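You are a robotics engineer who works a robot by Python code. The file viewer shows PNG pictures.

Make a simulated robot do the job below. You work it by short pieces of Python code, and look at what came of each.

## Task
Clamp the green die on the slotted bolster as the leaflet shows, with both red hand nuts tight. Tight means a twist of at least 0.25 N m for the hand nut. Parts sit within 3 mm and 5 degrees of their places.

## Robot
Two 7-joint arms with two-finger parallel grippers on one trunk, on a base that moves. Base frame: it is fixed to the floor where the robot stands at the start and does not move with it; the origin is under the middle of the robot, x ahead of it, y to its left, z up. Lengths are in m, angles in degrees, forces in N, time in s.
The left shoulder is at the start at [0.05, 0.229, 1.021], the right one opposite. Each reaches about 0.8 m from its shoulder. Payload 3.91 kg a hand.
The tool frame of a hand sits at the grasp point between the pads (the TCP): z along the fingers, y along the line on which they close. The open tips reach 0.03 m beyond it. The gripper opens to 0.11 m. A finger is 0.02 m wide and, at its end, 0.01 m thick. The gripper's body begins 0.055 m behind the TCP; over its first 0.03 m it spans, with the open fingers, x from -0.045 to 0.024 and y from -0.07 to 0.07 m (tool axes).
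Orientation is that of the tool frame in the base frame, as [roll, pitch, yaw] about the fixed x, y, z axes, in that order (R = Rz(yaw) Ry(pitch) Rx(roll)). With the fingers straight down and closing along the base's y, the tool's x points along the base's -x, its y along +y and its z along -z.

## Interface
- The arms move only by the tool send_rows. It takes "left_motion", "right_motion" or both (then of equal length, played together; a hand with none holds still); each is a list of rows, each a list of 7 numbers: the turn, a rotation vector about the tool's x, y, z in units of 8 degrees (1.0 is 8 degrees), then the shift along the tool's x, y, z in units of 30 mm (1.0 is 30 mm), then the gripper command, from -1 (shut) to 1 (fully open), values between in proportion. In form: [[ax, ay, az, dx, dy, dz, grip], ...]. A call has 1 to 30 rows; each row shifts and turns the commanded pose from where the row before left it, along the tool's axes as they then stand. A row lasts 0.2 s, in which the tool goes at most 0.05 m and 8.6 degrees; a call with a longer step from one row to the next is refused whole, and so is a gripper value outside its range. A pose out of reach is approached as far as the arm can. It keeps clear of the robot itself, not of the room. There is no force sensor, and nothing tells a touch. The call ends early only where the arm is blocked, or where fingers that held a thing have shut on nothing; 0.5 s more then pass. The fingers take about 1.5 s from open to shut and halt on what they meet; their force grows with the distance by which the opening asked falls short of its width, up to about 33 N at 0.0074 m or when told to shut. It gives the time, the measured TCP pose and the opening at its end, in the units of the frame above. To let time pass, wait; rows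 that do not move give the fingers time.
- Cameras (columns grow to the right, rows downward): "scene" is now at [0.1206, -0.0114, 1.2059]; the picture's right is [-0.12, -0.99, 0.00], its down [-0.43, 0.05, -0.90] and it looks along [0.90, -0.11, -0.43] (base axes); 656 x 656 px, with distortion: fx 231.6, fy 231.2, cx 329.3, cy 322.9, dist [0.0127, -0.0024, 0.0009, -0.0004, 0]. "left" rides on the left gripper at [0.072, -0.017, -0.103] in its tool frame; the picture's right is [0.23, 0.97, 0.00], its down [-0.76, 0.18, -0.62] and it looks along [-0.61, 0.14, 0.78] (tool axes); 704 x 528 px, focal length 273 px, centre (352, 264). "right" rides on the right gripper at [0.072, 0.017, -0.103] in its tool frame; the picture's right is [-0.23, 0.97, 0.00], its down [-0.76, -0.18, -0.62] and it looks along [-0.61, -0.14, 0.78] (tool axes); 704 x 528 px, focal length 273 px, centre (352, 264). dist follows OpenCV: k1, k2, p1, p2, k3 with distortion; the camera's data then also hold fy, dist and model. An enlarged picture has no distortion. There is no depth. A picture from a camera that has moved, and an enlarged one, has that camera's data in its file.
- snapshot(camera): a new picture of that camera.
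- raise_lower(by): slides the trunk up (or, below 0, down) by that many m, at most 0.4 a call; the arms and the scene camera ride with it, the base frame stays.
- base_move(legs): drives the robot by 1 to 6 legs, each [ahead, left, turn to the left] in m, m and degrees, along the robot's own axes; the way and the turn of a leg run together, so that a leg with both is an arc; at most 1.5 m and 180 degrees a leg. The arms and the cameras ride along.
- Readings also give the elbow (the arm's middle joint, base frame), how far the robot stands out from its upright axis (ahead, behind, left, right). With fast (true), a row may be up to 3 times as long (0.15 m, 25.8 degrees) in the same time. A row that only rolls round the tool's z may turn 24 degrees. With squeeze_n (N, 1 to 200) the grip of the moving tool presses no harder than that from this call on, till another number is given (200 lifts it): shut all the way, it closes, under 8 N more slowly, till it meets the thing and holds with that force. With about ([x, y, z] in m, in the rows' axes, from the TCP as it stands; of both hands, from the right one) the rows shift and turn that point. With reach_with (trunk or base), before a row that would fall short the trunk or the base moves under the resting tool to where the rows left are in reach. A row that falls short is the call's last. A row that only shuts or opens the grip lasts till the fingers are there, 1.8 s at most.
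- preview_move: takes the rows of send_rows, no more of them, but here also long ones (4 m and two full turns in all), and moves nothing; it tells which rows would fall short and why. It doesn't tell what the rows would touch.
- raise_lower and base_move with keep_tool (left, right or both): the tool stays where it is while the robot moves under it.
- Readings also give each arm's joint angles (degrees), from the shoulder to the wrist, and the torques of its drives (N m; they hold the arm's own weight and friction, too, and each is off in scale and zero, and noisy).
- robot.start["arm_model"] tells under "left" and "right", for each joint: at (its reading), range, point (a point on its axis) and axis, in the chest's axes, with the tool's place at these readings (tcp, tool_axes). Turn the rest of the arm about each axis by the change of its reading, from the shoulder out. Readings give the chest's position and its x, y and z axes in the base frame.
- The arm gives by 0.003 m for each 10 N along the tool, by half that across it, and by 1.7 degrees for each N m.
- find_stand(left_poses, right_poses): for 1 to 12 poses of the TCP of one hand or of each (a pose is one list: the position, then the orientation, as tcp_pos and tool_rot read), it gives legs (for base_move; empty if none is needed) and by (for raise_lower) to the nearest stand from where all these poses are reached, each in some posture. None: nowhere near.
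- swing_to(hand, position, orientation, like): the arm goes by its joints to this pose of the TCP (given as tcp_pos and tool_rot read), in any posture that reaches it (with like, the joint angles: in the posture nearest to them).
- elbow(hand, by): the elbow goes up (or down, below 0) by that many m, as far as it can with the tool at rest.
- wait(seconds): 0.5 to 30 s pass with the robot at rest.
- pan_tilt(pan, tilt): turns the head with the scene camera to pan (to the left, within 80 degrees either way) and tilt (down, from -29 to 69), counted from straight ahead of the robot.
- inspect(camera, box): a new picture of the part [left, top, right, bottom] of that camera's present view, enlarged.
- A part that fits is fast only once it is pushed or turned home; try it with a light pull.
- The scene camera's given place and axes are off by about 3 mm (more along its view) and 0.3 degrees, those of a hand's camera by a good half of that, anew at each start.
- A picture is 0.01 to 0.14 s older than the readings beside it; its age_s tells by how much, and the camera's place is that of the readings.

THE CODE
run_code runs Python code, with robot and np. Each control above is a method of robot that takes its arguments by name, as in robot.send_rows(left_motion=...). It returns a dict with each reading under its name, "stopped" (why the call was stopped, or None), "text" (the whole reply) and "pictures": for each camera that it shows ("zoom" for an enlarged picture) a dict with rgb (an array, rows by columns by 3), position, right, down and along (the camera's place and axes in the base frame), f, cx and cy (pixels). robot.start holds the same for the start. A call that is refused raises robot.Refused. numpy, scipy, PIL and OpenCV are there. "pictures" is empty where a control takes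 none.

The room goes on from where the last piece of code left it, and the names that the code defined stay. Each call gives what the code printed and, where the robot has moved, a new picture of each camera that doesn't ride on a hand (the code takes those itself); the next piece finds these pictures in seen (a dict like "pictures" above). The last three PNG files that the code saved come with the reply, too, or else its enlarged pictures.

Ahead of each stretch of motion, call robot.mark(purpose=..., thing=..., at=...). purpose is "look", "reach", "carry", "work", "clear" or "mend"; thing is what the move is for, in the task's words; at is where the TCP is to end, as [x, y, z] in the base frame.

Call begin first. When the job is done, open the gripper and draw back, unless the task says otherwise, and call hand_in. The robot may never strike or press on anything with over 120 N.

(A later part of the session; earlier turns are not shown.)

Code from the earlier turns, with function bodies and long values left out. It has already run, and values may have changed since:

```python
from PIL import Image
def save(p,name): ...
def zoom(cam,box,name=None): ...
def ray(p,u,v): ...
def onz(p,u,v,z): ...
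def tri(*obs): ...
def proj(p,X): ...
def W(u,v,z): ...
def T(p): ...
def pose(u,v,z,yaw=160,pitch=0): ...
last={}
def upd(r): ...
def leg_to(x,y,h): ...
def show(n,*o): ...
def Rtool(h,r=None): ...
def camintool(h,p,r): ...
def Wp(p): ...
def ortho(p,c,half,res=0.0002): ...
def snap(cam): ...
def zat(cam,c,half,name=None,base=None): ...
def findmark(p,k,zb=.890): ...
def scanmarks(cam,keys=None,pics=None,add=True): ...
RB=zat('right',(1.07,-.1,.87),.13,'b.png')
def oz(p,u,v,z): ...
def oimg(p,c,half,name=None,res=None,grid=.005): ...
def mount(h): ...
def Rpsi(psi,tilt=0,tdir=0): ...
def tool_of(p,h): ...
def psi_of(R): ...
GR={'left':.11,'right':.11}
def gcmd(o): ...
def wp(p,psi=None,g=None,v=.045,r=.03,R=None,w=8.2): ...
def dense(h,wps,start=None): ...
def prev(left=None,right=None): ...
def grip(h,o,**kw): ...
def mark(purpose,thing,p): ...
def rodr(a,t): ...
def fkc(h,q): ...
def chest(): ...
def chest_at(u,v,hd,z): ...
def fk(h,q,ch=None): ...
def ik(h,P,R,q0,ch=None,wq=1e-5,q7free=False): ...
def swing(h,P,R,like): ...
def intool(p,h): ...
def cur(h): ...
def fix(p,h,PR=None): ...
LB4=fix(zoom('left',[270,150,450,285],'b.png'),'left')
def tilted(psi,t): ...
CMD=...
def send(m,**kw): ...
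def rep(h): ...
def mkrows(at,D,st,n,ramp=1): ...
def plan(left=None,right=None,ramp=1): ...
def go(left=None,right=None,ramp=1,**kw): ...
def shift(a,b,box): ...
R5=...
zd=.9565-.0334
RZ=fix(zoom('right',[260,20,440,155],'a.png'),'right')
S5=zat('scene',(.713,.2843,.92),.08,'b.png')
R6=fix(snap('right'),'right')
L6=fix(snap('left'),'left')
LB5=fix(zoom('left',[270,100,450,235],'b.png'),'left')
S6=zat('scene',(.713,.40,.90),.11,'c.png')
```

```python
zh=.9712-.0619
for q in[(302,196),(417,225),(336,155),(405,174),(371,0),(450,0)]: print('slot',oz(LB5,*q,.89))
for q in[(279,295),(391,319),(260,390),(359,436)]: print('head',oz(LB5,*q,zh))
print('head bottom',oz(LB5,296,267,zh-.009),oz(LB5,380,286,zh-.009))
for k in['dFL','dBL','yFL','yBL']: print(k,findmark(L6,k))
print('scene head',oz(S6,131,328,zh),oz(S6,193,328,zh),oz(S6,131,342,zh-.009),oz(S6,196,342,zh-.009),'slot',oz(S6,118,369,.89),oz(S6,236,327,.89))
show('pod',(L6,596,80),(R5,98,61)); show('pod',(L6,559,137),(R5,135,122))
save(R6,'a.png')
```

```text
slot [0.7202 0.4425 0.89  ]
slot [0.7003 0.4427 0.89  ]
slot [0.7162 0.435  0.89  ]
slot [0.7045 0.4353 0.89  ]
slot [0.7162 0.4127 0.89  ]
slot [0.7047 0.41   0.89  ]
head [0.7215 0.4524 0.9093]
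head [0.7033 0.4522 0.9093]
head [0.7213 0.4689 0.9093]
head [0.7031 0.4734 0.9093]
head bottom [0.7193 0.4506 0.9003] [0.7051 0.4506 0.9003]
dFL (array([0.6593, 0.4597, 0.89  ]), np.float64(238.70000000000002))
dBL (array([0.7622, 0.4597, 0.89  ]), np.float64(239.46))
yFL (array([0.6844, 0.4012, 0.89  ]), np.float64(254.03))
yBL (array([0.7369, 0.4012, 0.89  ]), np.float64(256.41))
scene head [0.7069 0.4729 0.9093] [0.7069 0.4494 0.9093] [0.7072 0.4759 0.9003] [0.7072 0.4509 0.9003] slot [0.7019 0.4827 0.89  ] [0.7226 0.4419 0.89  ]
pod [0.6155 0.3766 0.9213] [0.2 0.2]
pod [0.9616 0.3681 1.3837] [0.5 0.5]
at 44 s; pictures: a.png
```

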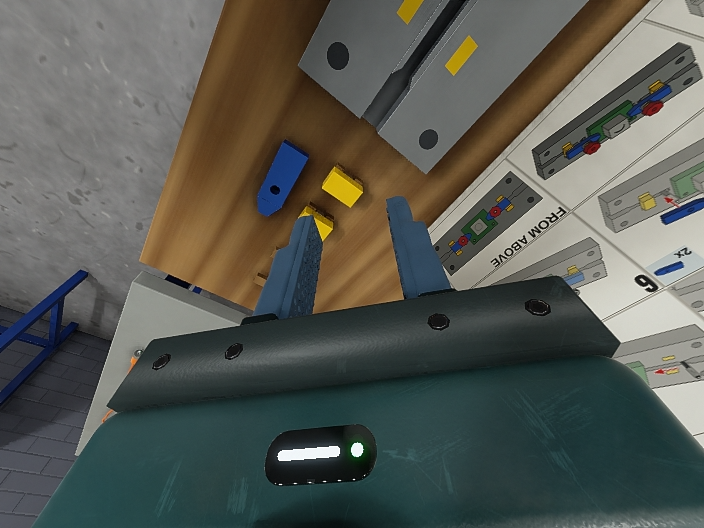

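```python
go(left=[wp((.7095,.463,.966),v=.005,r=.003),wp((.7095,.463,.9413),v=.005)])
L7=fix(snap('left'),'left'); LB6=fix(zoom('left',[270,100,450,235],'a.png'),'left'); S6=zat('scene',(.713,.40,.90),.11,'b.png')
for k in['dFL','dBL','yFL','yBL']: print(k,findmark(L7,k))
```

```text
left P [0.7104 0.463  0.9407] psi 90.02 z [-0.0034 -0.0005] gap 0.0084 | meas-cmd mm [ 0.9  0.  -0.6] deg [-0.03  0.19  0.02] 
   q [101.9, 48.3, -112.5, 108.5, -86.5, 74.9, -32.0] tq [11.52, -0.51, 5.33, -0.7, 0.01, -0.15, 0.02] elb [0.5416 0.6984 1.2101]
dFL (array([0.6589, 0.4592, 0.89  ]), np.float64(242.04))
dBL (array([0.7623, 0.4594, 0.89  ]), np.float64(243.42000000000002))
yFL (array([0.6842, 0.4006, 0.89  ]), np.float64(256.88))
yBL (array([0.7369, 0.4007, 0.89  ]), np.float64(259.62))
at 46 s; pictures: scene, a.png, b.png
```

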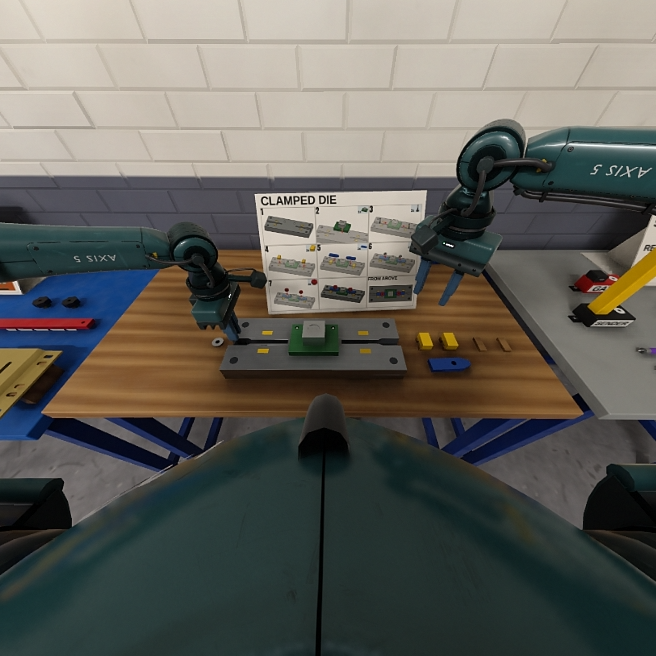

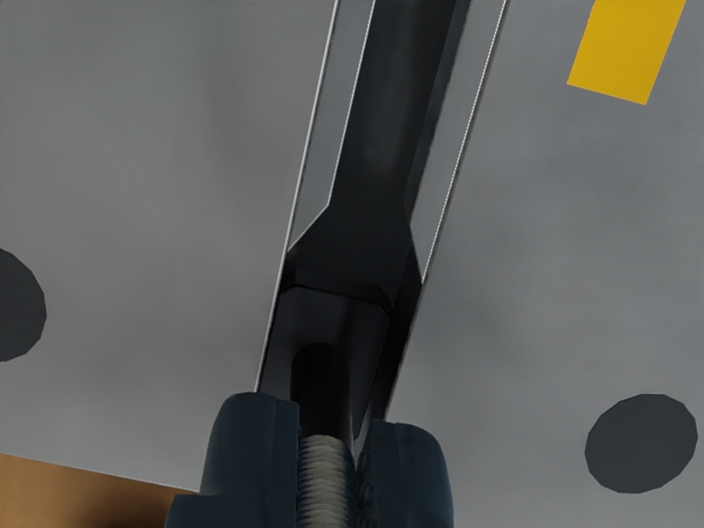

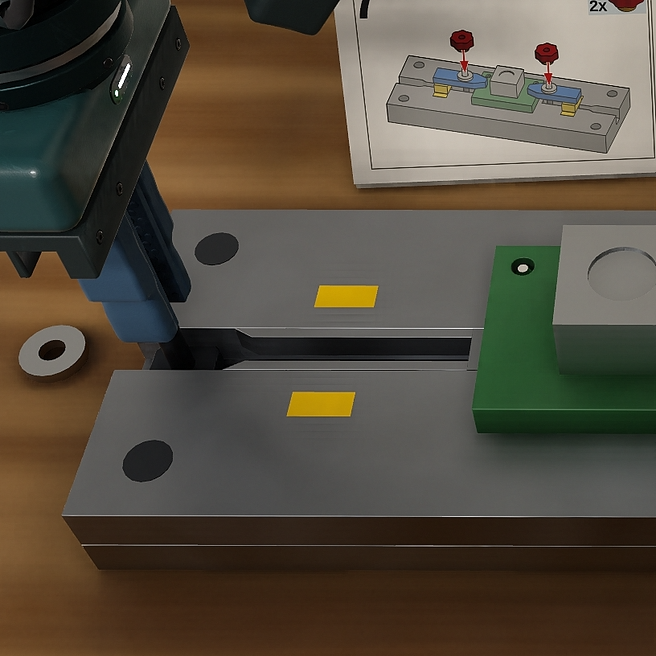

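```python
mark('work','left T-bolt',(.7095,.360,.941))
go(left=[wp((.7094,.3602,.941),v=.012)],ramp=2)
L8=fix(snap('left'),'left'); LB7=fix(zoom('left',[270,100,450,235],'a.png'),'left'); S6=zat('scene',(.713,.36,.90),.09,'b.png'); save(L8,'c.png')
for k in['dFL','dBL','yFL','yBL']: print(k,findmark(L8,k))
```

```text
STOPPED stopped in row 8 (left hand): the held thing left the tool; the commanded pose is now the measured one
left P [0.7093 0.3887 0.9412] psi 90.04 z [-0.0039 -0.0004] gap 0.0 | meas-cmd mm [0. 0. 0.] deg [0. 0. 0.] 
   q [101.0, 36.4, -111.0, 106.2, -85.1, 73.9, -22.6] tq [12.02, 0.71, 5.37, -0.83, 0.06, 0.0, -0.01] elb [0.5824 0.6436 1.2141]
dFL None
dBL (array([0.7614, 0.4591, 0.89  ]), np.float64(243.11))
yFL (array([0.6831, 0.3996, 0.89  ]), np.float64(240.46))
yBL (array([0.736 , 0.4007, 0.89  ]), np.float64(248.4))
at 48 s; pictures: scene, a.png, b.png, c.png
```

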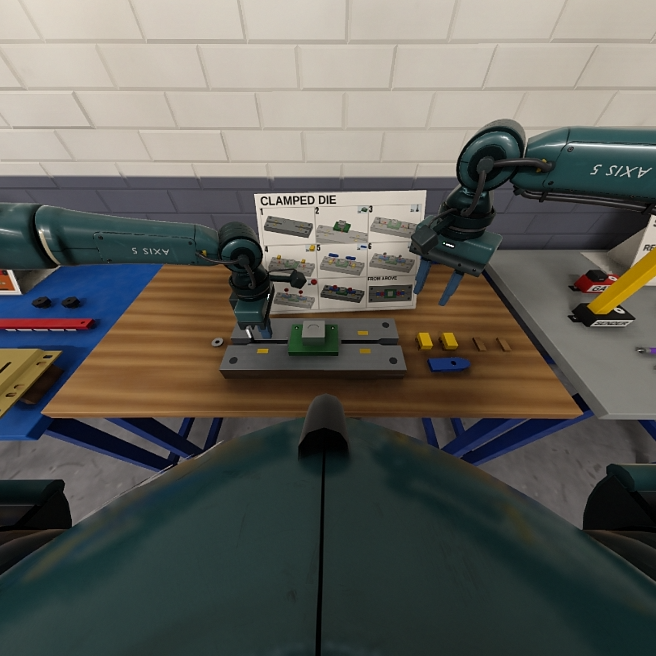

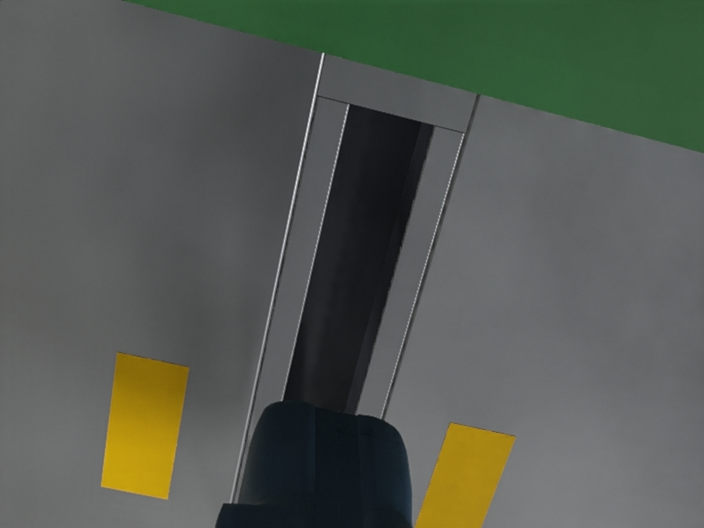

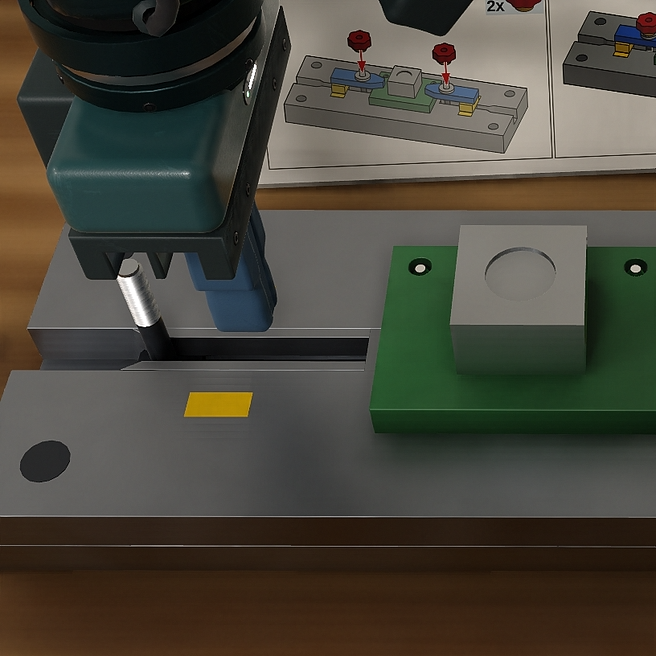

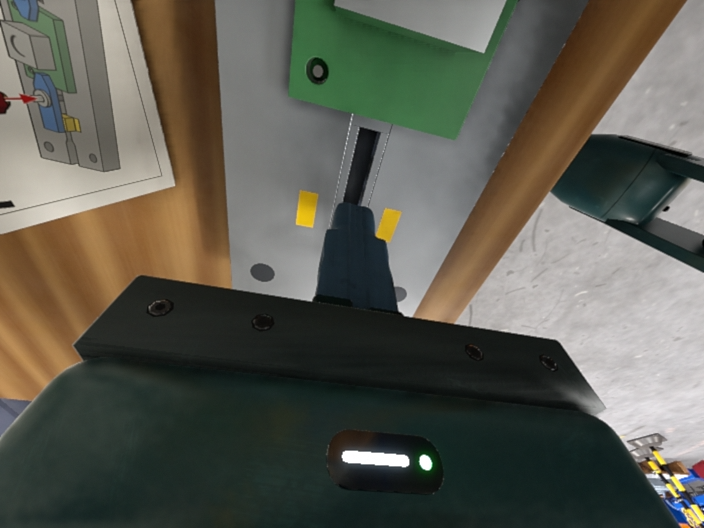

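```python
S7=zoom('scene',[225,310,280,365],'a.png')
im=S7['rgb'].astype(float); Image.fromarray((255*(im/255)**.5).astype('uint8')).save('a.png')
print(oz(S6,128,267,.94),oz(S6,157,349,.89))
im=LB6['rgb'].astype(float); Image.fromarray((255*(im/255)**.45).astype('uint8')).crop((200,150,520,450)).resize((768,720),Image.BICUBIC).save('b.png')
RS2=fix(zat('right',(.712,.12,.88),.025),'right'); im=RS2['rgb'].astype(float); Image.fromarray((255*(im/255)**.5).astype('uint8')).save('c.png')
```

```text
[0.7118 0.4278 0.94  ] [0.7124 0.4296 0.89  ]
at 48 s; pictures: a.png, b.png, c.png
```

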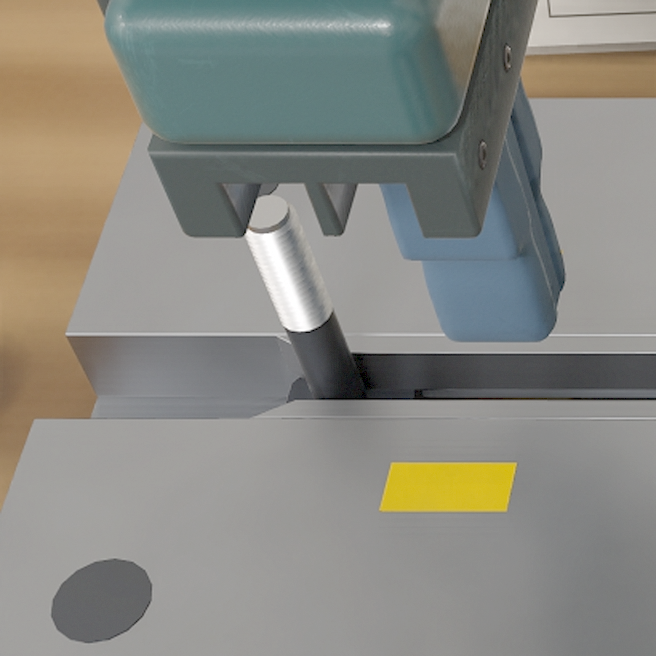

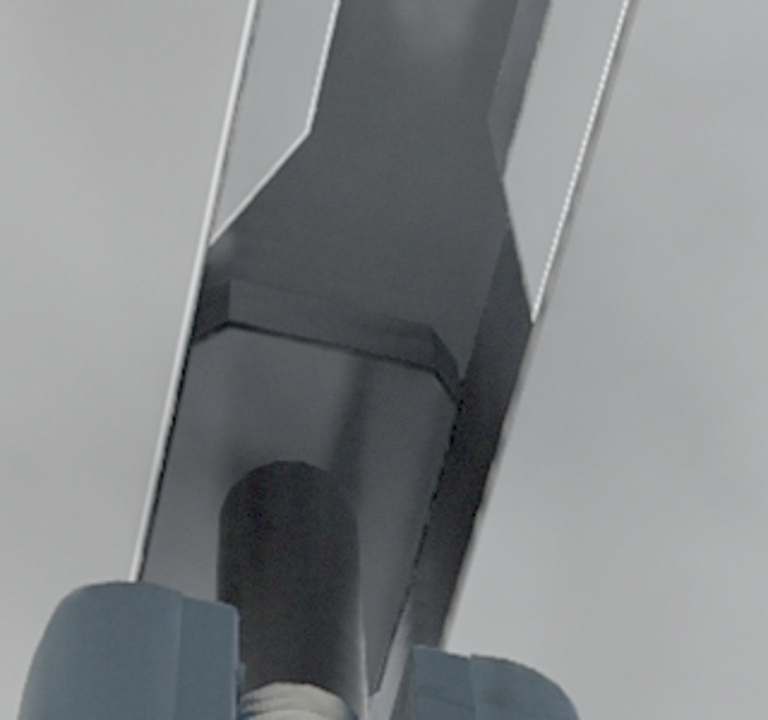

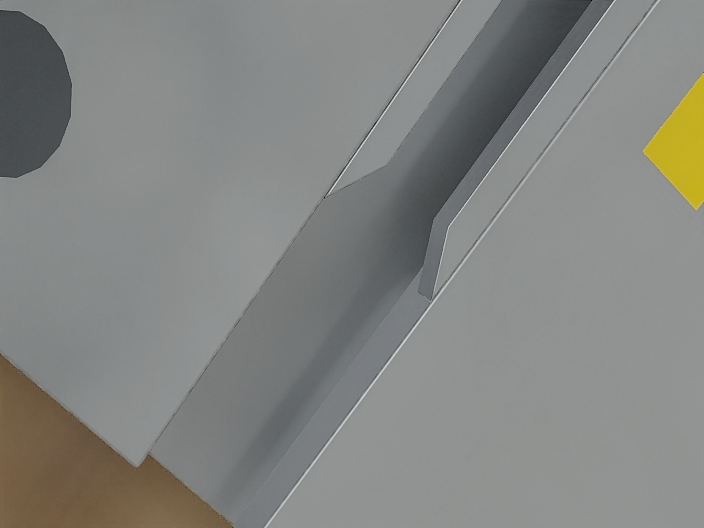

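```python
def zbelow(p,top,q):
    o,d=ray(p,*q); o=T(o);d=T(d); s=((top[:2]-o[:2])@d[:2])/(d[:2]@d[:2]); return o+s*d
print(zbelow(RS2,oz(RS2,449,226,.89),(434,217)),zbelow(RS2,oz(RS2,433,300,.89),(418,291)),oz(RS2,449,226,.89))
print(zbelow(LB6,oz(LB6,410,224,.89),(403,200)))
print(zbelow(S7,oz(S7,66,333,.89),(96,397)),zbelow(S7,oz(S7,280,336,.89),(289,356)))
print('head',zbelow(LB4,oz(LB4,295,90,.859),(296,71)))
mark('mend','left T-bolt',(.7093,.449,.923))
GR['left']=.026
go(left=[wp((.7097,.398,.934),v=.004,r=.004),wp((.7097,.449,.9235),v=.014)])
grip('left',0)
LB7=fix(zoom('left',[270,100,450,235],'a.png'),'left'); S6=zat('scene',(.713,.40,.90),.09,'b.png')
```

```text
[0.7179 0.132  0.8771] [0.7223 0.124  0.8776] [0.7179 0.1319 0.89  ]
[0.7045 0.4346 0.8785]
[0.7227 0.484  0.8692] [0.7223 0.4407 0.8834]
head [0.605  0.5308 0.8506]
left P [0.7101 0.4495 0.9235] psi 90.03 z [-0.004  -0.0003] gap 0.0259 | meas-cmd mm [ 0.4  0.5 -0. ] deg [ 0.01  0.01 -0.01] 
   q [99.7, 45.8, -113.0, 107.8, -88.1, 72.9, -29.8] tq [11.56, 0.12, 5.07, -0.79, 0.03, -0.09, 0.0] elb [0.5524 0.6919 1.1993]
left gap 0.0003
at 51 s; pictures: scene, a.png, b.png
```

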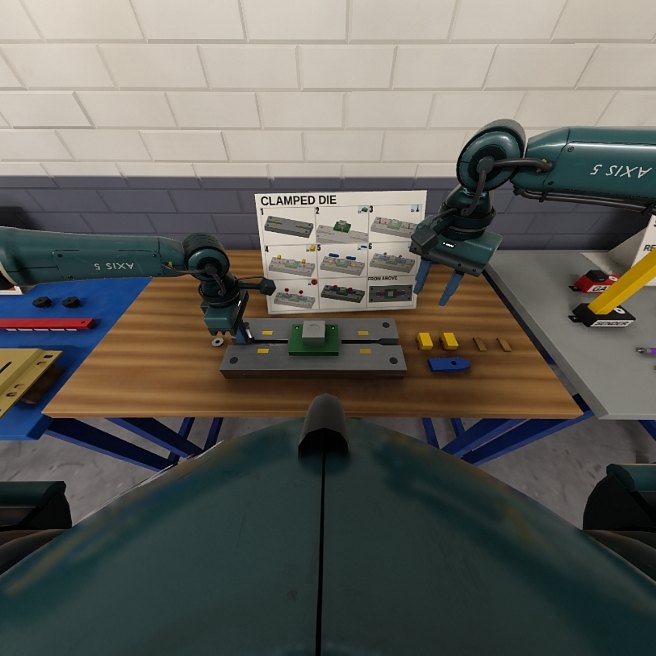

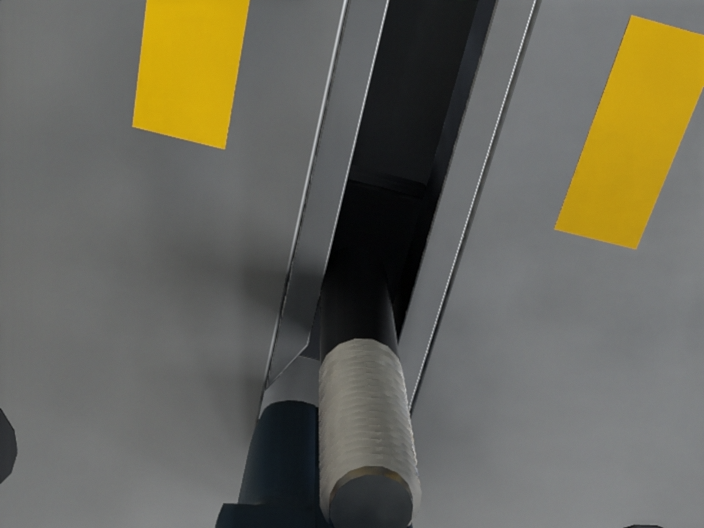

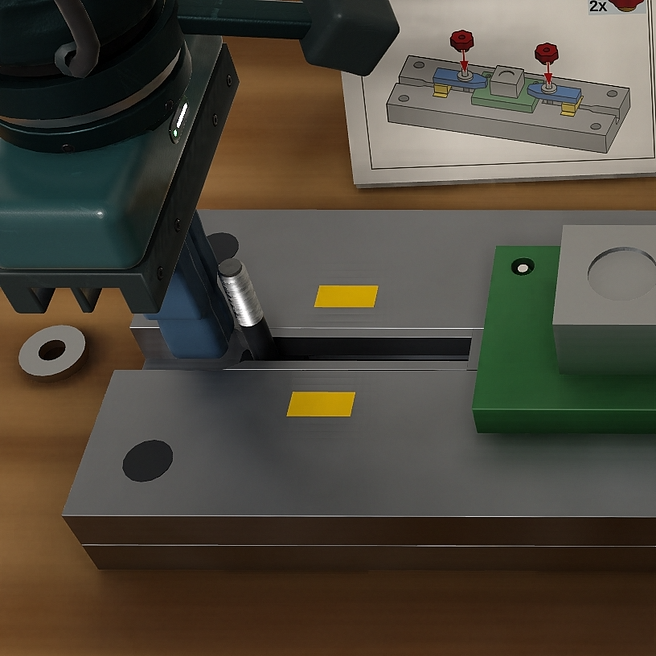

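```python
print(oz(LB7,370,510,.94))
mark('work','left T-bolt',(.7097,.376,.9235))
go(left=[wp((.7097,.432,.9235),v=.004)])
P,R=cur('left')
if abs(P[1]-.432)<.002:
    go(left=[wp((.7097,.382,.9235),v=.006)])
L8=fix(snap('left'),'left'); LB7=fix(zoom('left',[250,110,480,282],'a.png'),'left'); S6=zat('scene',(.713,.36,.90),.09,'b.png')
```

```text
[0.7107 0.4281 0.94  ]
left P [0.7097 0.4322 0.9246] psi 90.01 z [-0.0038 -0.0007] gap 0.0003 | meas-cmd mm [-0.   0.2  1.1] deg [-0.01 -0.   -0.03] 
   q [99.3, 43.2, -112.3, 107.4, -88.0, 72.9, -27.5] tq [11.74, -0.42, 5.31, -0.57, 0.07, -0.16, 0.04] elb [0.5625 0.6778 1.2033]
left P [0.7101 0.381  0.9238] psi 90.03 z [-0.0035 -0.0008] gap 0.0003 | meas-cmd mm [ 0.4 -1.   0.3] deg [-0.02 -0.02 -0.01] 
   q [98.6, 34.7, -111.5, 105.1, -87.1, 72.3, -21.5] tq [12.28, 0.28, 5.3, -0.68, 0.04, -0.2, 0.04] elb [0.5894 0.6416 1.2042]
at 54 s; pictures: scene, a.png, b.png
```

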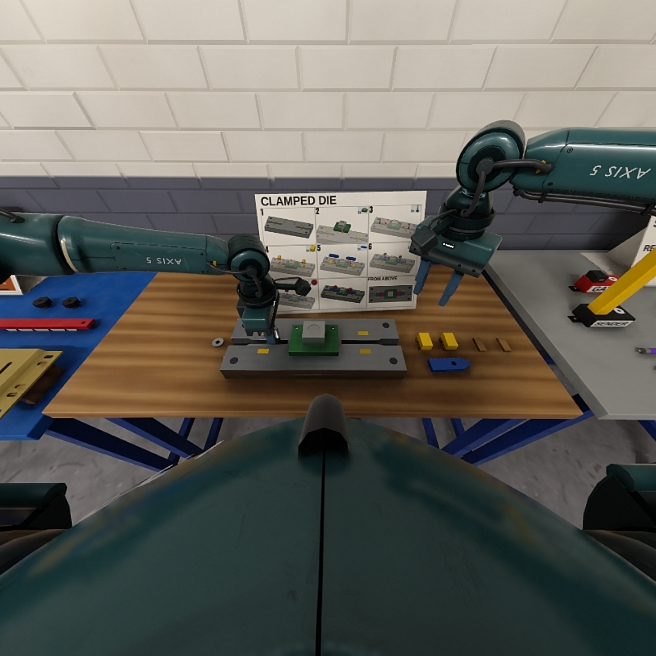

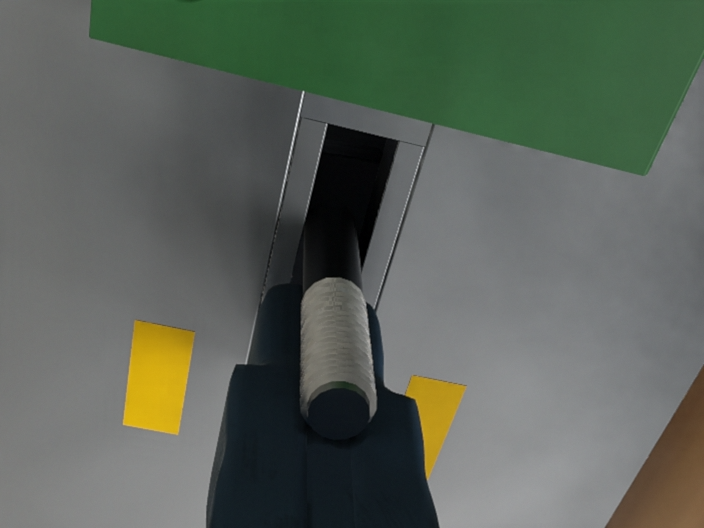

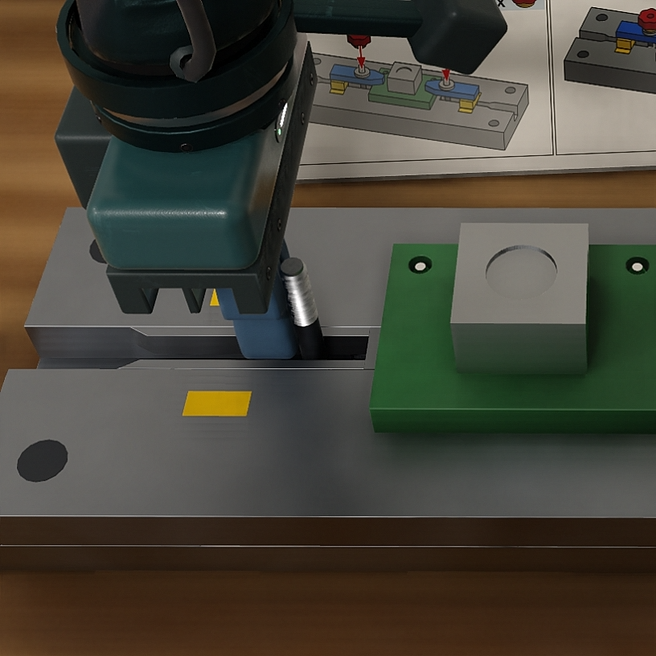

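```python
b=oz(LB7,339,413,.9395); e=(oz(LB7,327,123,.89)+oz(LB7,399,141,.89))/2; print(b,e,b-e)
bs=oz(S6,292,266,.94); es=(oz(S6,368,336,.89)+oz(S6,366,360,.89))/2; print(bs,es,bs-es, oz(S6,311,348,.89))
print('pins',oz(S6,420,267,.905),oz(S6,637.5,267.5,.905))
d=(b-e)[1]*.5+(bs-es)[1]*.5-.0135; print(d)
go(left=[wp((.7097,.382-d,.9235),v=.003)])
LB7=fix(zoom('left',[250,110,480,282],'a.png'),'left'); S6=zat('scene',(.713,.36,.90),.09,'b.png')
```

```text
[0.7103 0.3667 0.9395] [0.71   0.3463 0.89  ] [0.0003 0.0204 0.0495]
[0.7114 0.3672 0.94  ] [0.7123 0.3468 0.89  ] [-0.0009  0.0205  0.05  ] [0.7122 0.3686 0.89  ]
pins [0.7409 0.3273 0.905 ] [0.7408 0.2413 0.905 ]
0.00691648669984017
left P [0.7097 0.3754 0.924 ] psi 90.04 z [-0.0039 -0.0004] gap 0.0003 | meas-cmd mm [0.  0.3 0.5] deg [0. 0. 0.] 
   q [98.4, 33.7, -111.3, 104.7, -87.1, 72.3, -20.8] tq [12.34, -0.1, 5.41, -0.76, 0.07, -0.12, 0.06] elb [0.5883 0.6331 1.2016]
at 55 s; pictures: scene, a.png, b.png
```

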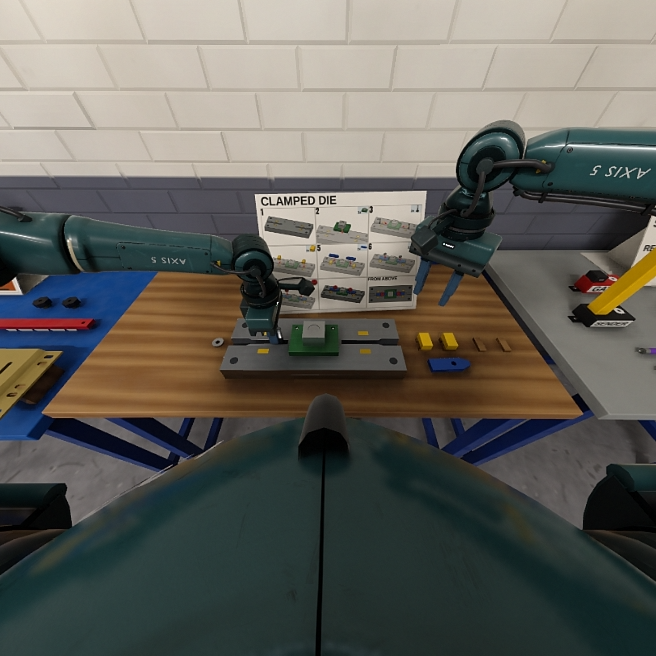

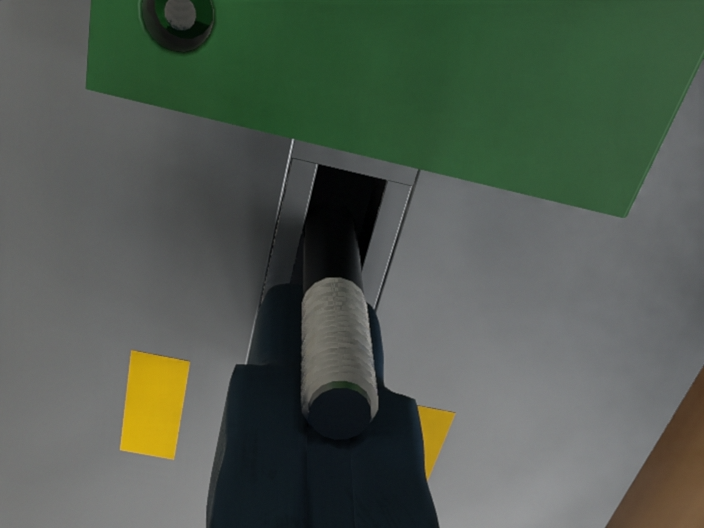

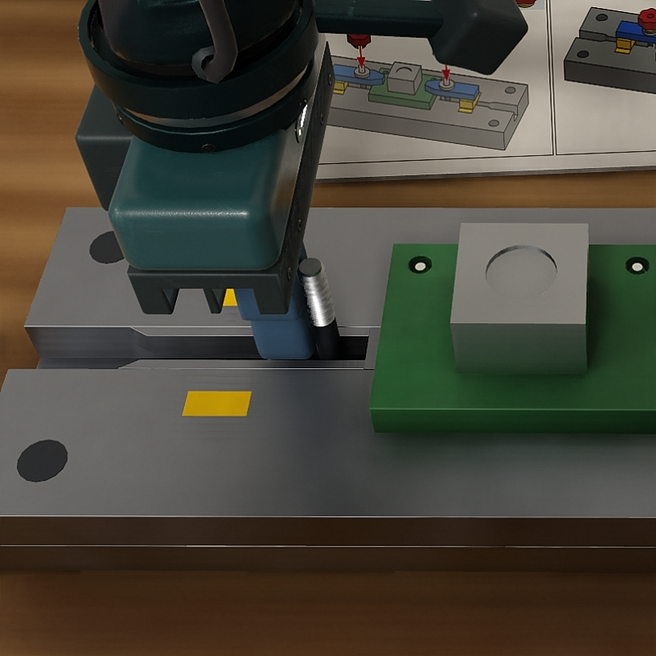

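```python
go(left=[wp((.7097,.3739,.9235),v=.003)])
mark('reach','left washer',(.735,.5305,.882))
go(left=[wp((.7097,.386,.928),v=.015,r=.005),wp((.735,.5305,.94),g=.05,v=.035)])
L9=fix(snap('left'),'left'); LW=fix(zat('left',(.736,.53,.857),.025,'a.png'),'left'); S6=zat('scene',(.713,.36,.90),.09,'b.png'); save(L9,'c.png')
```

```text
left P [0.7098 0.3736 0.9235] psi 89.99 z [-0.0043 -0.0011] gap 0.0003 | meas-cmd mm [ 0.1 -0.3  0. ] deg [-0.04  0.02 -0.05] 
   q [98.4, 33.5, -111.2, 104.7, -87.0, 72.4, -20.7] tq [12.41, -0.1, 5.41, -0.77, 0.1, -0.11, 0.05] elb [0.5923 0.6346 1.207 ]
left P [0.7347 0.5299 0.9399] psi 89.88 z [-0.0024 -0.0013] gap 0.0496 | meas-cmd mm [-0.3 -0.6 -0.1] deg [-0.05 -0.08 -0.16] 
   q [102.8, 54.6, -114.1, 101.6, -85.2, 75.2, -45.3] tq [11.14, -0.5, 5.25, -0.97, -0.01, 0.05, 0.03] elb [0.5151 0.7204 1.2059]
at 58 s; pictures: scene, a.png, b.png, c.png
```

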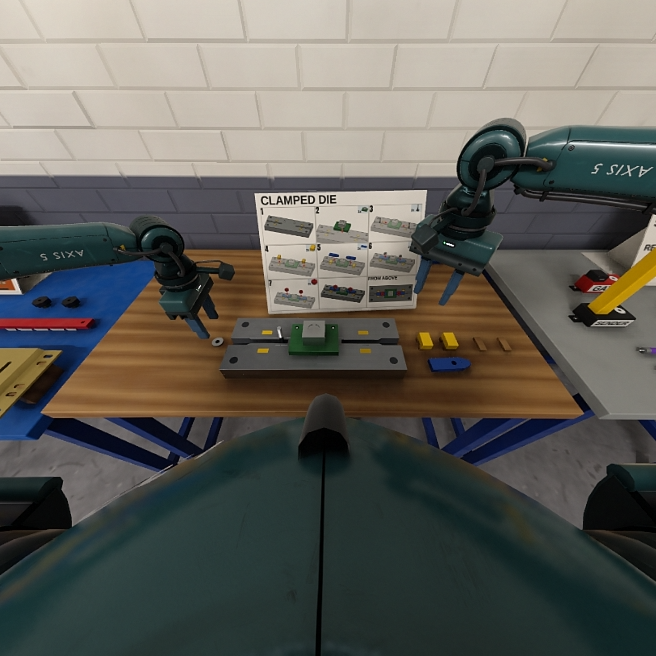

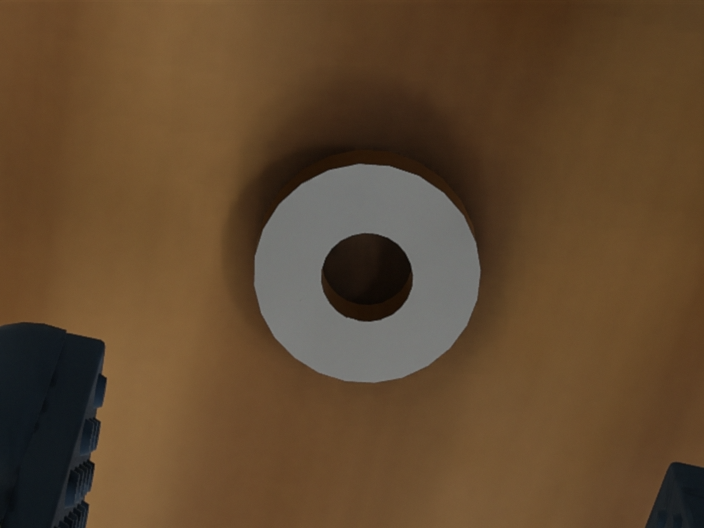

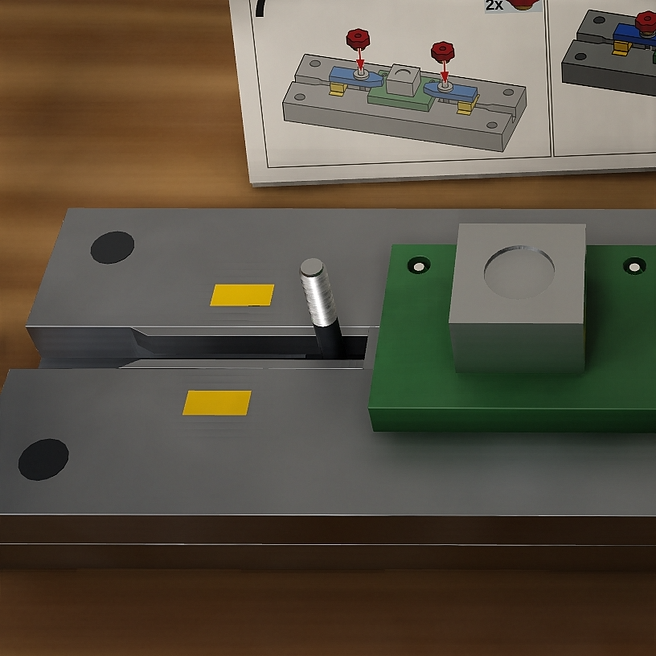

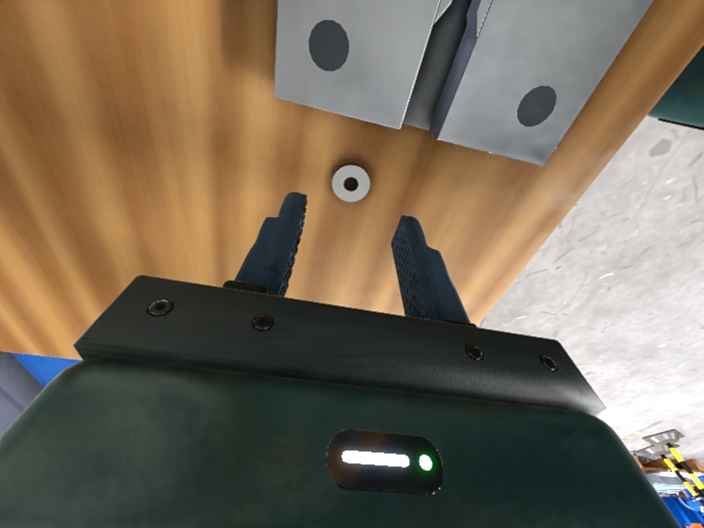

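```python
print('bolt',oz(S6,312,266.5,.94),'pins mid',(oz(S6,418.5,267,.905)+oz(S6,634.5,267.5,.905))/2)
top=oz(LW,367,321,.856); print(zbelow(LW,top,(367,305)))
c=oz(LW,367,277.5,.856); print(c,np.linalg.norm(oz(LW,254,273,.856)-oz(LW,480.5,273,.856)),np.linalg.norm(oz(LW,321.5,277,.856)-oz(LW,413,277,.856)))
go(left=[wp((c[0],c[1]-.0005,.8825),90,g=.044,v=.018)])
LW2=fix(zoom('left',[270,130,450,265],'a.png'),'left'); S6=zat('scene',(.735,.53,.86),.04,'b.png')
```

```text
bolt [0.7114 0.3597 0.94  ] pins mid [0.7412 0.2844 0.905 ]
[0.7337 0.5378 0.8513]
[0.7349 0.5325 0.856 ] 0.02678959405669927 0.010839367047727913
left P [0.7357 0.532  0.8828] psi 89.88 z [-0.0033  0.0002] gap 0.0438 | meas-cmd mm [0.8 0.  0.3] deg [ 0.01  0.19 -0.12] 
   q [95.9, 53.0, -115.8, 99.0, -89.6, 68.8, -45.1] tq [11.39, -0.48, 5.12, -0.12, 0.01, -0.17, 0.06] elb [0.5242 0.7188 1.1806]
at 59 s; pictures: scene, a.png, b.png
```

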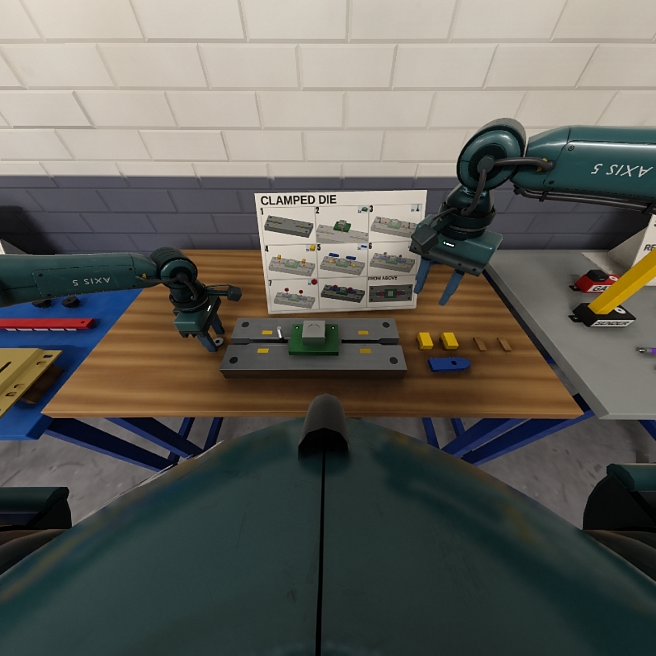

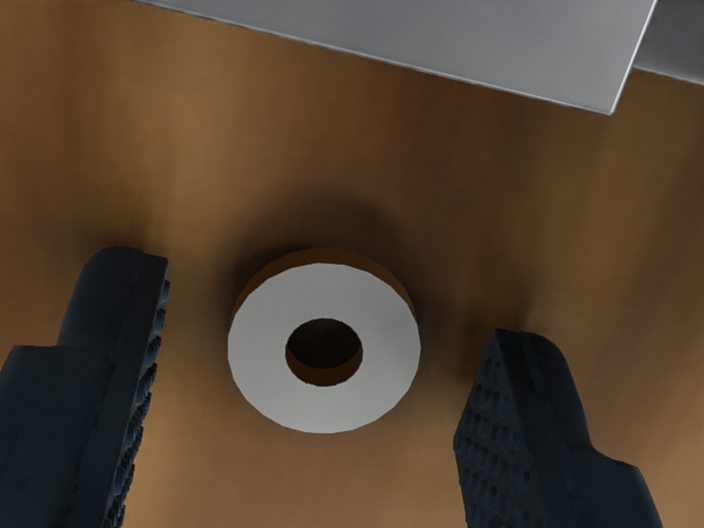

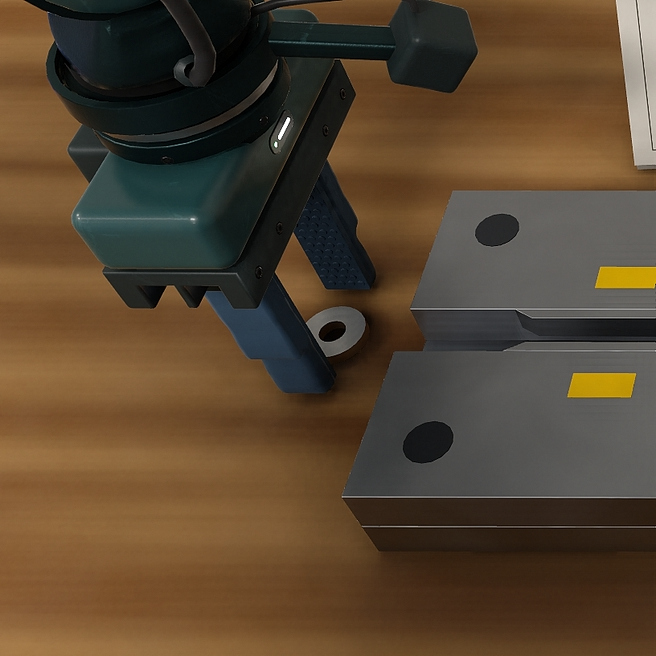

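```python
for z in(.853,.855,.857): print(z,np.linalg.norm(oz(LW,254,273,z)-oz(LW,480.5,273,z)),np.linalg.norm(oz(LW2,227.7,348,z)-oz(LW2,420.7,348,z)),oz(LW,367,277.5,z),oz(LW2,324,352.5,z))
go(left=[wp((c[0],c[1]-.0005,.8803),v=.003)])
grip('left',0)
LW3=fix(zoom('left',[270,130,450,265],'a.png'),'left')
mark('carry','left washer',(.68,.53,1.02))
go(left=[wp((c[0],c[1],.93),v=.02),wp((.68,.53,1.02),v=.03)],ramp=2)
LW4=fix(zoom('left',[270,130,450,265],'b.png'),'left'); L10=fix(snap('left'),'left'); save(L10,'c.png')
```

```text
0.853 0.027219465683561452 0.027163710198447537 [0.7346 0.5337 0.853 ] [0.7352 0.5329 0.853 ]
0.855 0.026932884598986715 0.026754390608242314 [0.7348 0.5329 0.855 ] [0.7355 0.5318 0.855 ]
0.857 0.026646303514411825 0.026345071018036764 [0.735  0.5321 0.857 ] [0.7358 0.5307 0.857 ]
left P [0.7355 0.5321 0.8808] psi 89.89 z [-0.0028 -0.0001] gap 0.0438 | meas-cmd mm [0.7 0.1 0.5] deg [-0.01  0.16 -0.11] 
   q [95.6, 53.0, -115.8, 98.9, -89.8, 68.5, -45.0] tq [11.37, -0.5, 5.11, -0.61, 0.0, -0.18, 0.03] elb [0.5252 0.7174 1.1833]
left gap 0.0243
left P [0.6805 0.5294 1.0204] psi 89.92 z [-0.0026  0.0002] gap 0.0243 | meas-cmd mm [ 0.5 -0.6  0.4] deg [ 0.01  0.15 -0.08] 
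   q [113.1, 62.8, -110.3, 114.9, -80.3, 86.1, -40.2] tq [10.09, -2.42, 5.08, -0.95, 0.0, -0.17, 0.05] elb [0.4731 0.7454 1.2313]
at 62 s; pictures: scene, a.png, b.png, c.png
```

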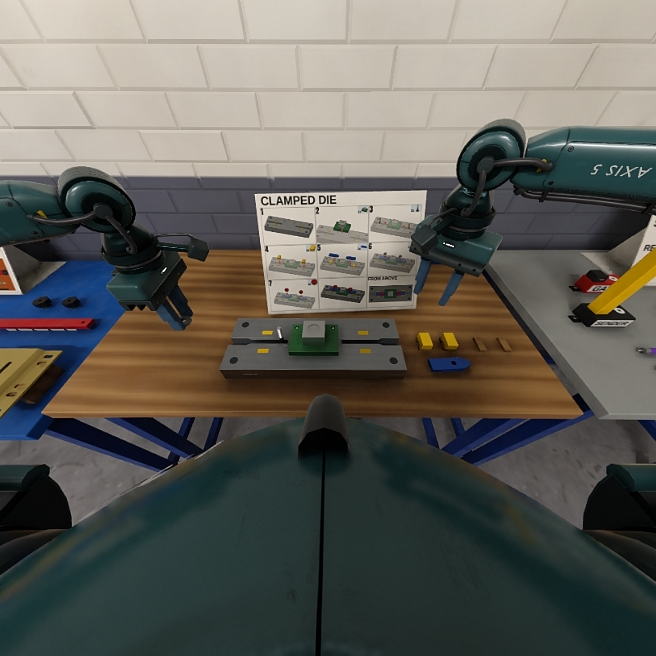

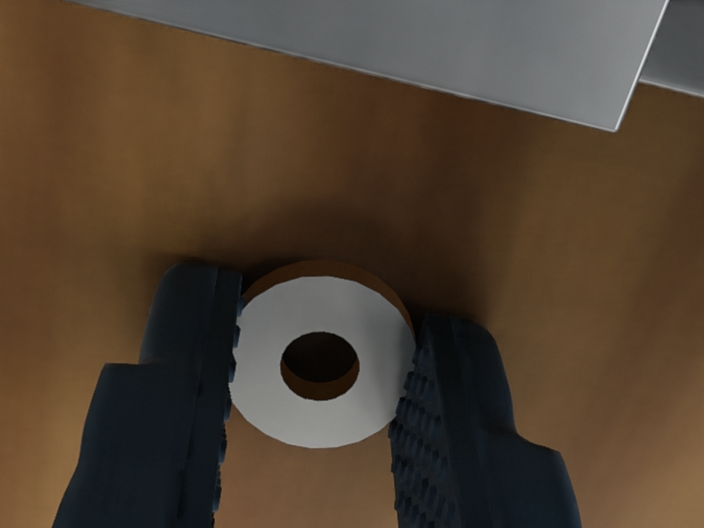

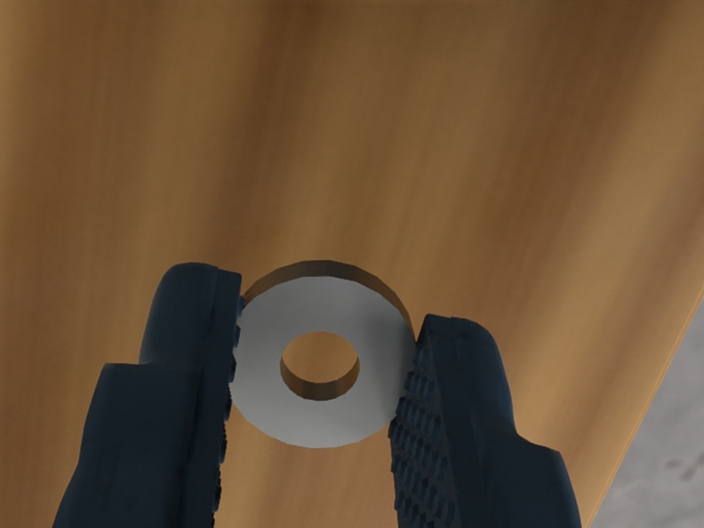

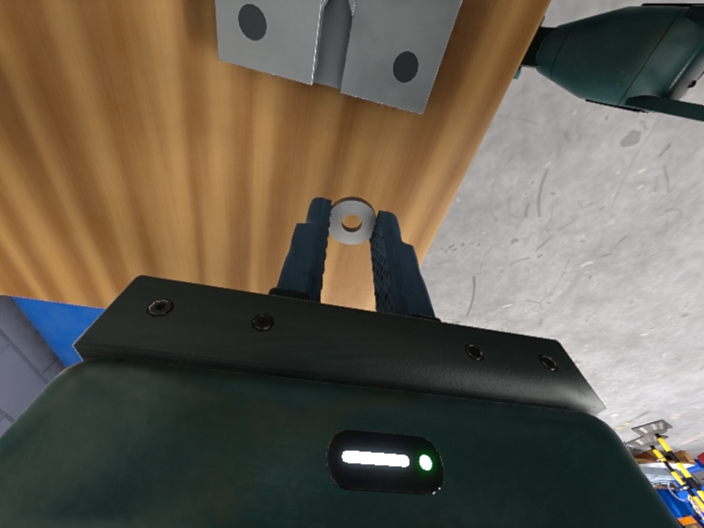

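```python
show('junction',(L6,629,168),(L8,607,221),(L10,625,108))
show('top',(L6,646,76),(L8,621,135),(L10,641,4))
for z in(0,.2,.4,.6,.8): print(z,oz(L10,520,60,z),oz(R5,218,250,z),oz(R5,75,255,z),oz(R5,66,355,z))
zoom('left',[480,0,704,168],'a.png');
```

```text
junction [0.2512 0.4361 0.625 ] [4.1 3.6 2.1]
top [0.3016 0.3202 0.5857] [6.6 4.5 2.8]
0 [0.1459 0.3664 0.    ] [-0.0803 -0.2594  0.    ] [-0.787  -0.1321  0.    ] [-1.5817 -0.845   0.    ]
0.2 [0.2441 0.3826 0.2   ] [ 0.0704 -0.1448  0.2   ] [-0.5049 -0.0412  0.2   ] [-1.1517 -0.6214  0.2   ]
0.4 [0.3424 0.3988 0.4   ] [ 0.221  -0.0301  0.4   ] [-0.2228  0.0498  0.4   ] [-0.7218 -0.3979  0.4   ]
0.6 [0.4406 0.415  0.6   ] [0.3717 0.0845 0.6   ] [0.0594 0.1407 0.6   ] [-0.2918 -0.1743  0.6   ]
0.8 [0.5388 0.4312 0.8   ] [0.5224 0.1991 0.8   ] [0.3415 0.2317 0.8   ] [0.1381 0.0492 0.8   ]
at 62 s; pictures: a.png
```

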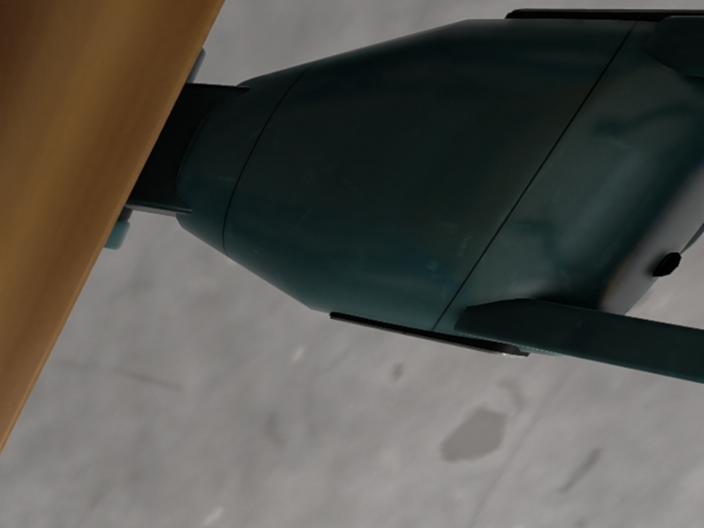

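```python
from scipy.spatial import cKDTree
def boxpts(x,y,z,s=.008):
    g=[np.linspace(a,b,max(2,int(abs(b-a)/s)+2)) for a,b in(x,y,z)]; return np.stack(np.meshgrid(*g),-1).reshape(-1,3)
def handpts(h,gap):
    s=1 if h=='right' else -1
    return dict(body=np.vstack([boxpts((-.025,.025),(-.07,.07),(-.075,-.055)),boxpts((-.027,.027),(-.078,.078),(-.118,-.075)),boxpts((-.046,-.025),(-.025,.025),(-.12,-.06))]),
      cam=boxpts((.06,.11),(s*.02-.02,s*.02+.02),(-.142,-.093)),
      fing=np.vstack([boxpts((-.01,.01),(k*gap/2,k*(gap/2+.01)),(.008,.03)) for k in(1,-1)]+[boxpts((-.012,.012),(k*gap/2,k*(gap/2+.018)),(-.055,.008)) for k in(1,-1)]))
LTL,LTR,LBR,LBL=map(np.array,[(.987,.431,1.117),(1.011,.010,1.117),(.861,0,.85),(.835,.421,.85)]); LKR,LKL=np.array([1.056,.011,.85]),np.array([1.03,.433,.85])
def quad(a,b,c,d,n=70):
    s,t=[x.reshape(-1,1) for x in np.meshgrid(np.linspace(0,1,n),np.linspace(0,1,n))]; return (a*(1-s)+b*s)*(1-t)+(d*(1-s)+c*s)*t
OB={'leaf':cKDTree(quad(LTL,LTR,LBR,LBL)),'post':cKDTree(boxpts((.80,.845),(-.475,-.435),(.85,1.16)))}
def clear(h,q,gap,ch=None):
    P,R,pts,_=fk(h,q,ch); out={}
    parts={k:(P+v@R.T,0) for k,v in handpts(h,gap).items()}
    parts['wrist']=(np.linspace(P-R[:,2]*.13,pts[5],6),.045); parts['fore']=(np.linspace(pts[5],pts[3],25),np.linspace(.04,.06,25)); parts['upper']=(np.linspace(pts[3],pts[1],15),.065)
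    for o,t in OB.items():
        d={k:float((t.query(v)[0]-r).min()) for k,(v,r) in parts.items()}; k=min(d,key=d.get); out[o]=(k,round(d[k],3))
    d={k:float((v[:,2]-r).min()-.85) for k,(v,r) in parts.items() if k!='fing'}; k=min(d,key=d.get); out['table']=(k,round(d[k],3))
    return out
def sim(h,wps,ch=None,start=None,q=None,every=2):
    at,D,st=dense(h,wps,start or CMD[h]); q=np.array(last[h+'_joint angles'] if q is None else q,float); n=int(np.ceil(D))
    for i in range(n+1):
        p,R,g=at(D*i/n); q,e=ik(h,p,R,q,ch,q7free=True)
        if i%every==0 or i==n: print(i,p,np.round(q),'e%.4f'%e,clear(h,q,g,ch))
    return q
print('strap2',oz(RB,461,297,.862),oz(RB,458,339,.862),oz(RB,322,290,.862),oz(RB,320,331,.862))
ch2=chest_at(.35,.2,12,1.171)
for psi,tl in[(85,20),(60,25),(60,30),(50,30)]:
    R=Rpsi(psi,tl,psi); P=np.array([1.016,-.04,.905])-R[:,2]*.018
    q,e=ik('right',P,R,[100,30,-110,40,-60,90,150],ch2); print(psi,tl,R[:,2],np.round(q),round(e,4),clear('right',q,.03,ch2))
for P,psi in[((.72,-.045,.89),90),((.72,.013,.89),90),((.675,-.02,.883),90),((.713,.40,.93),90),((.675,-.02,.883),-90),((.713,.40,.93),-90),((.713,.19,.93),90)]:
    q,e=ik('right',np.array(P),Rpsi(psi),[100,40,-110,100,-80,80,100 if psi>0 else -50],ch2,q7free=True); print(P,psi,np.round(q),round(e,4))
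```

```text
strap2 [ 1.1102 -0.0533  0.862 ] [ 1.14   -0.0604  0.862 ] [ 1.0894 -0.1213  0.862 ] [ 1.1179 -0.1294  0.862 ]
85 20 [ 0.0298  0.3407 -0.9397] [  92.   43. -114.   47.  -52.   70.  102.] 0.0 {'leaf': ('body', 0.042), 'post': ('upper', 0.224), 'table': ('body', 0.115)}
60 25 [ 0.2113  0.366  -0.9063] [  95.   52. -116.   63.  -57.   54.  132.] 0.0 {'leaf': ('body', 0.02), 'post': ('upper', 0.194), 'table': ('cam', 0.109)}
60 30 [ 0.25   0.433 -0.866] [  95.   54. -116.   64.  -52.   50.  127.] 0.0 {'leaf': ('body', 0.026), 'post': ('upper', 0.189), 'table': ('cam', 0.096)}
50 30 [ 0.3214  0.383  -0.866 ] [  96.   56. -117.   71.  -61.   45.  144.] 0.0 {'leaf': ('body', 0.013), 'post': ('upper', 0.184), 'table': ('cam', 0.096)}
(0.72, -0.045, 0.89) 90 [  96.   80. -117.  131. -103.   74.  154.] 0.0
(0.72, 0.013, 0.89) 90 [  97.   68. -118.  131. -103.   72.  167.] 0.0
(0.675, -0.02, 0.883) 90 [  94.   79. -120.  140. -110.   73.  166.] 0.0
(0.713, 0.4, 0.93) 90 [  94.   -8. -104.   79.  -83.   76.  188.] 0.0
(0.675, -0.02, 0.883) -90 [  94.   79. -120.  140. -110.   73.  -14.] 0.0
(0.713, 0.4, 0.93) -90 [  94.   -8. -104.   79.  -83.   76.    8.] 0.0
(0.713, 0.19, 0.93) 90 [  98.   31. -109.  120.  -91.   74.  190.] 0.0
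at 62 s; pictures: none, as the robot has not moved
```

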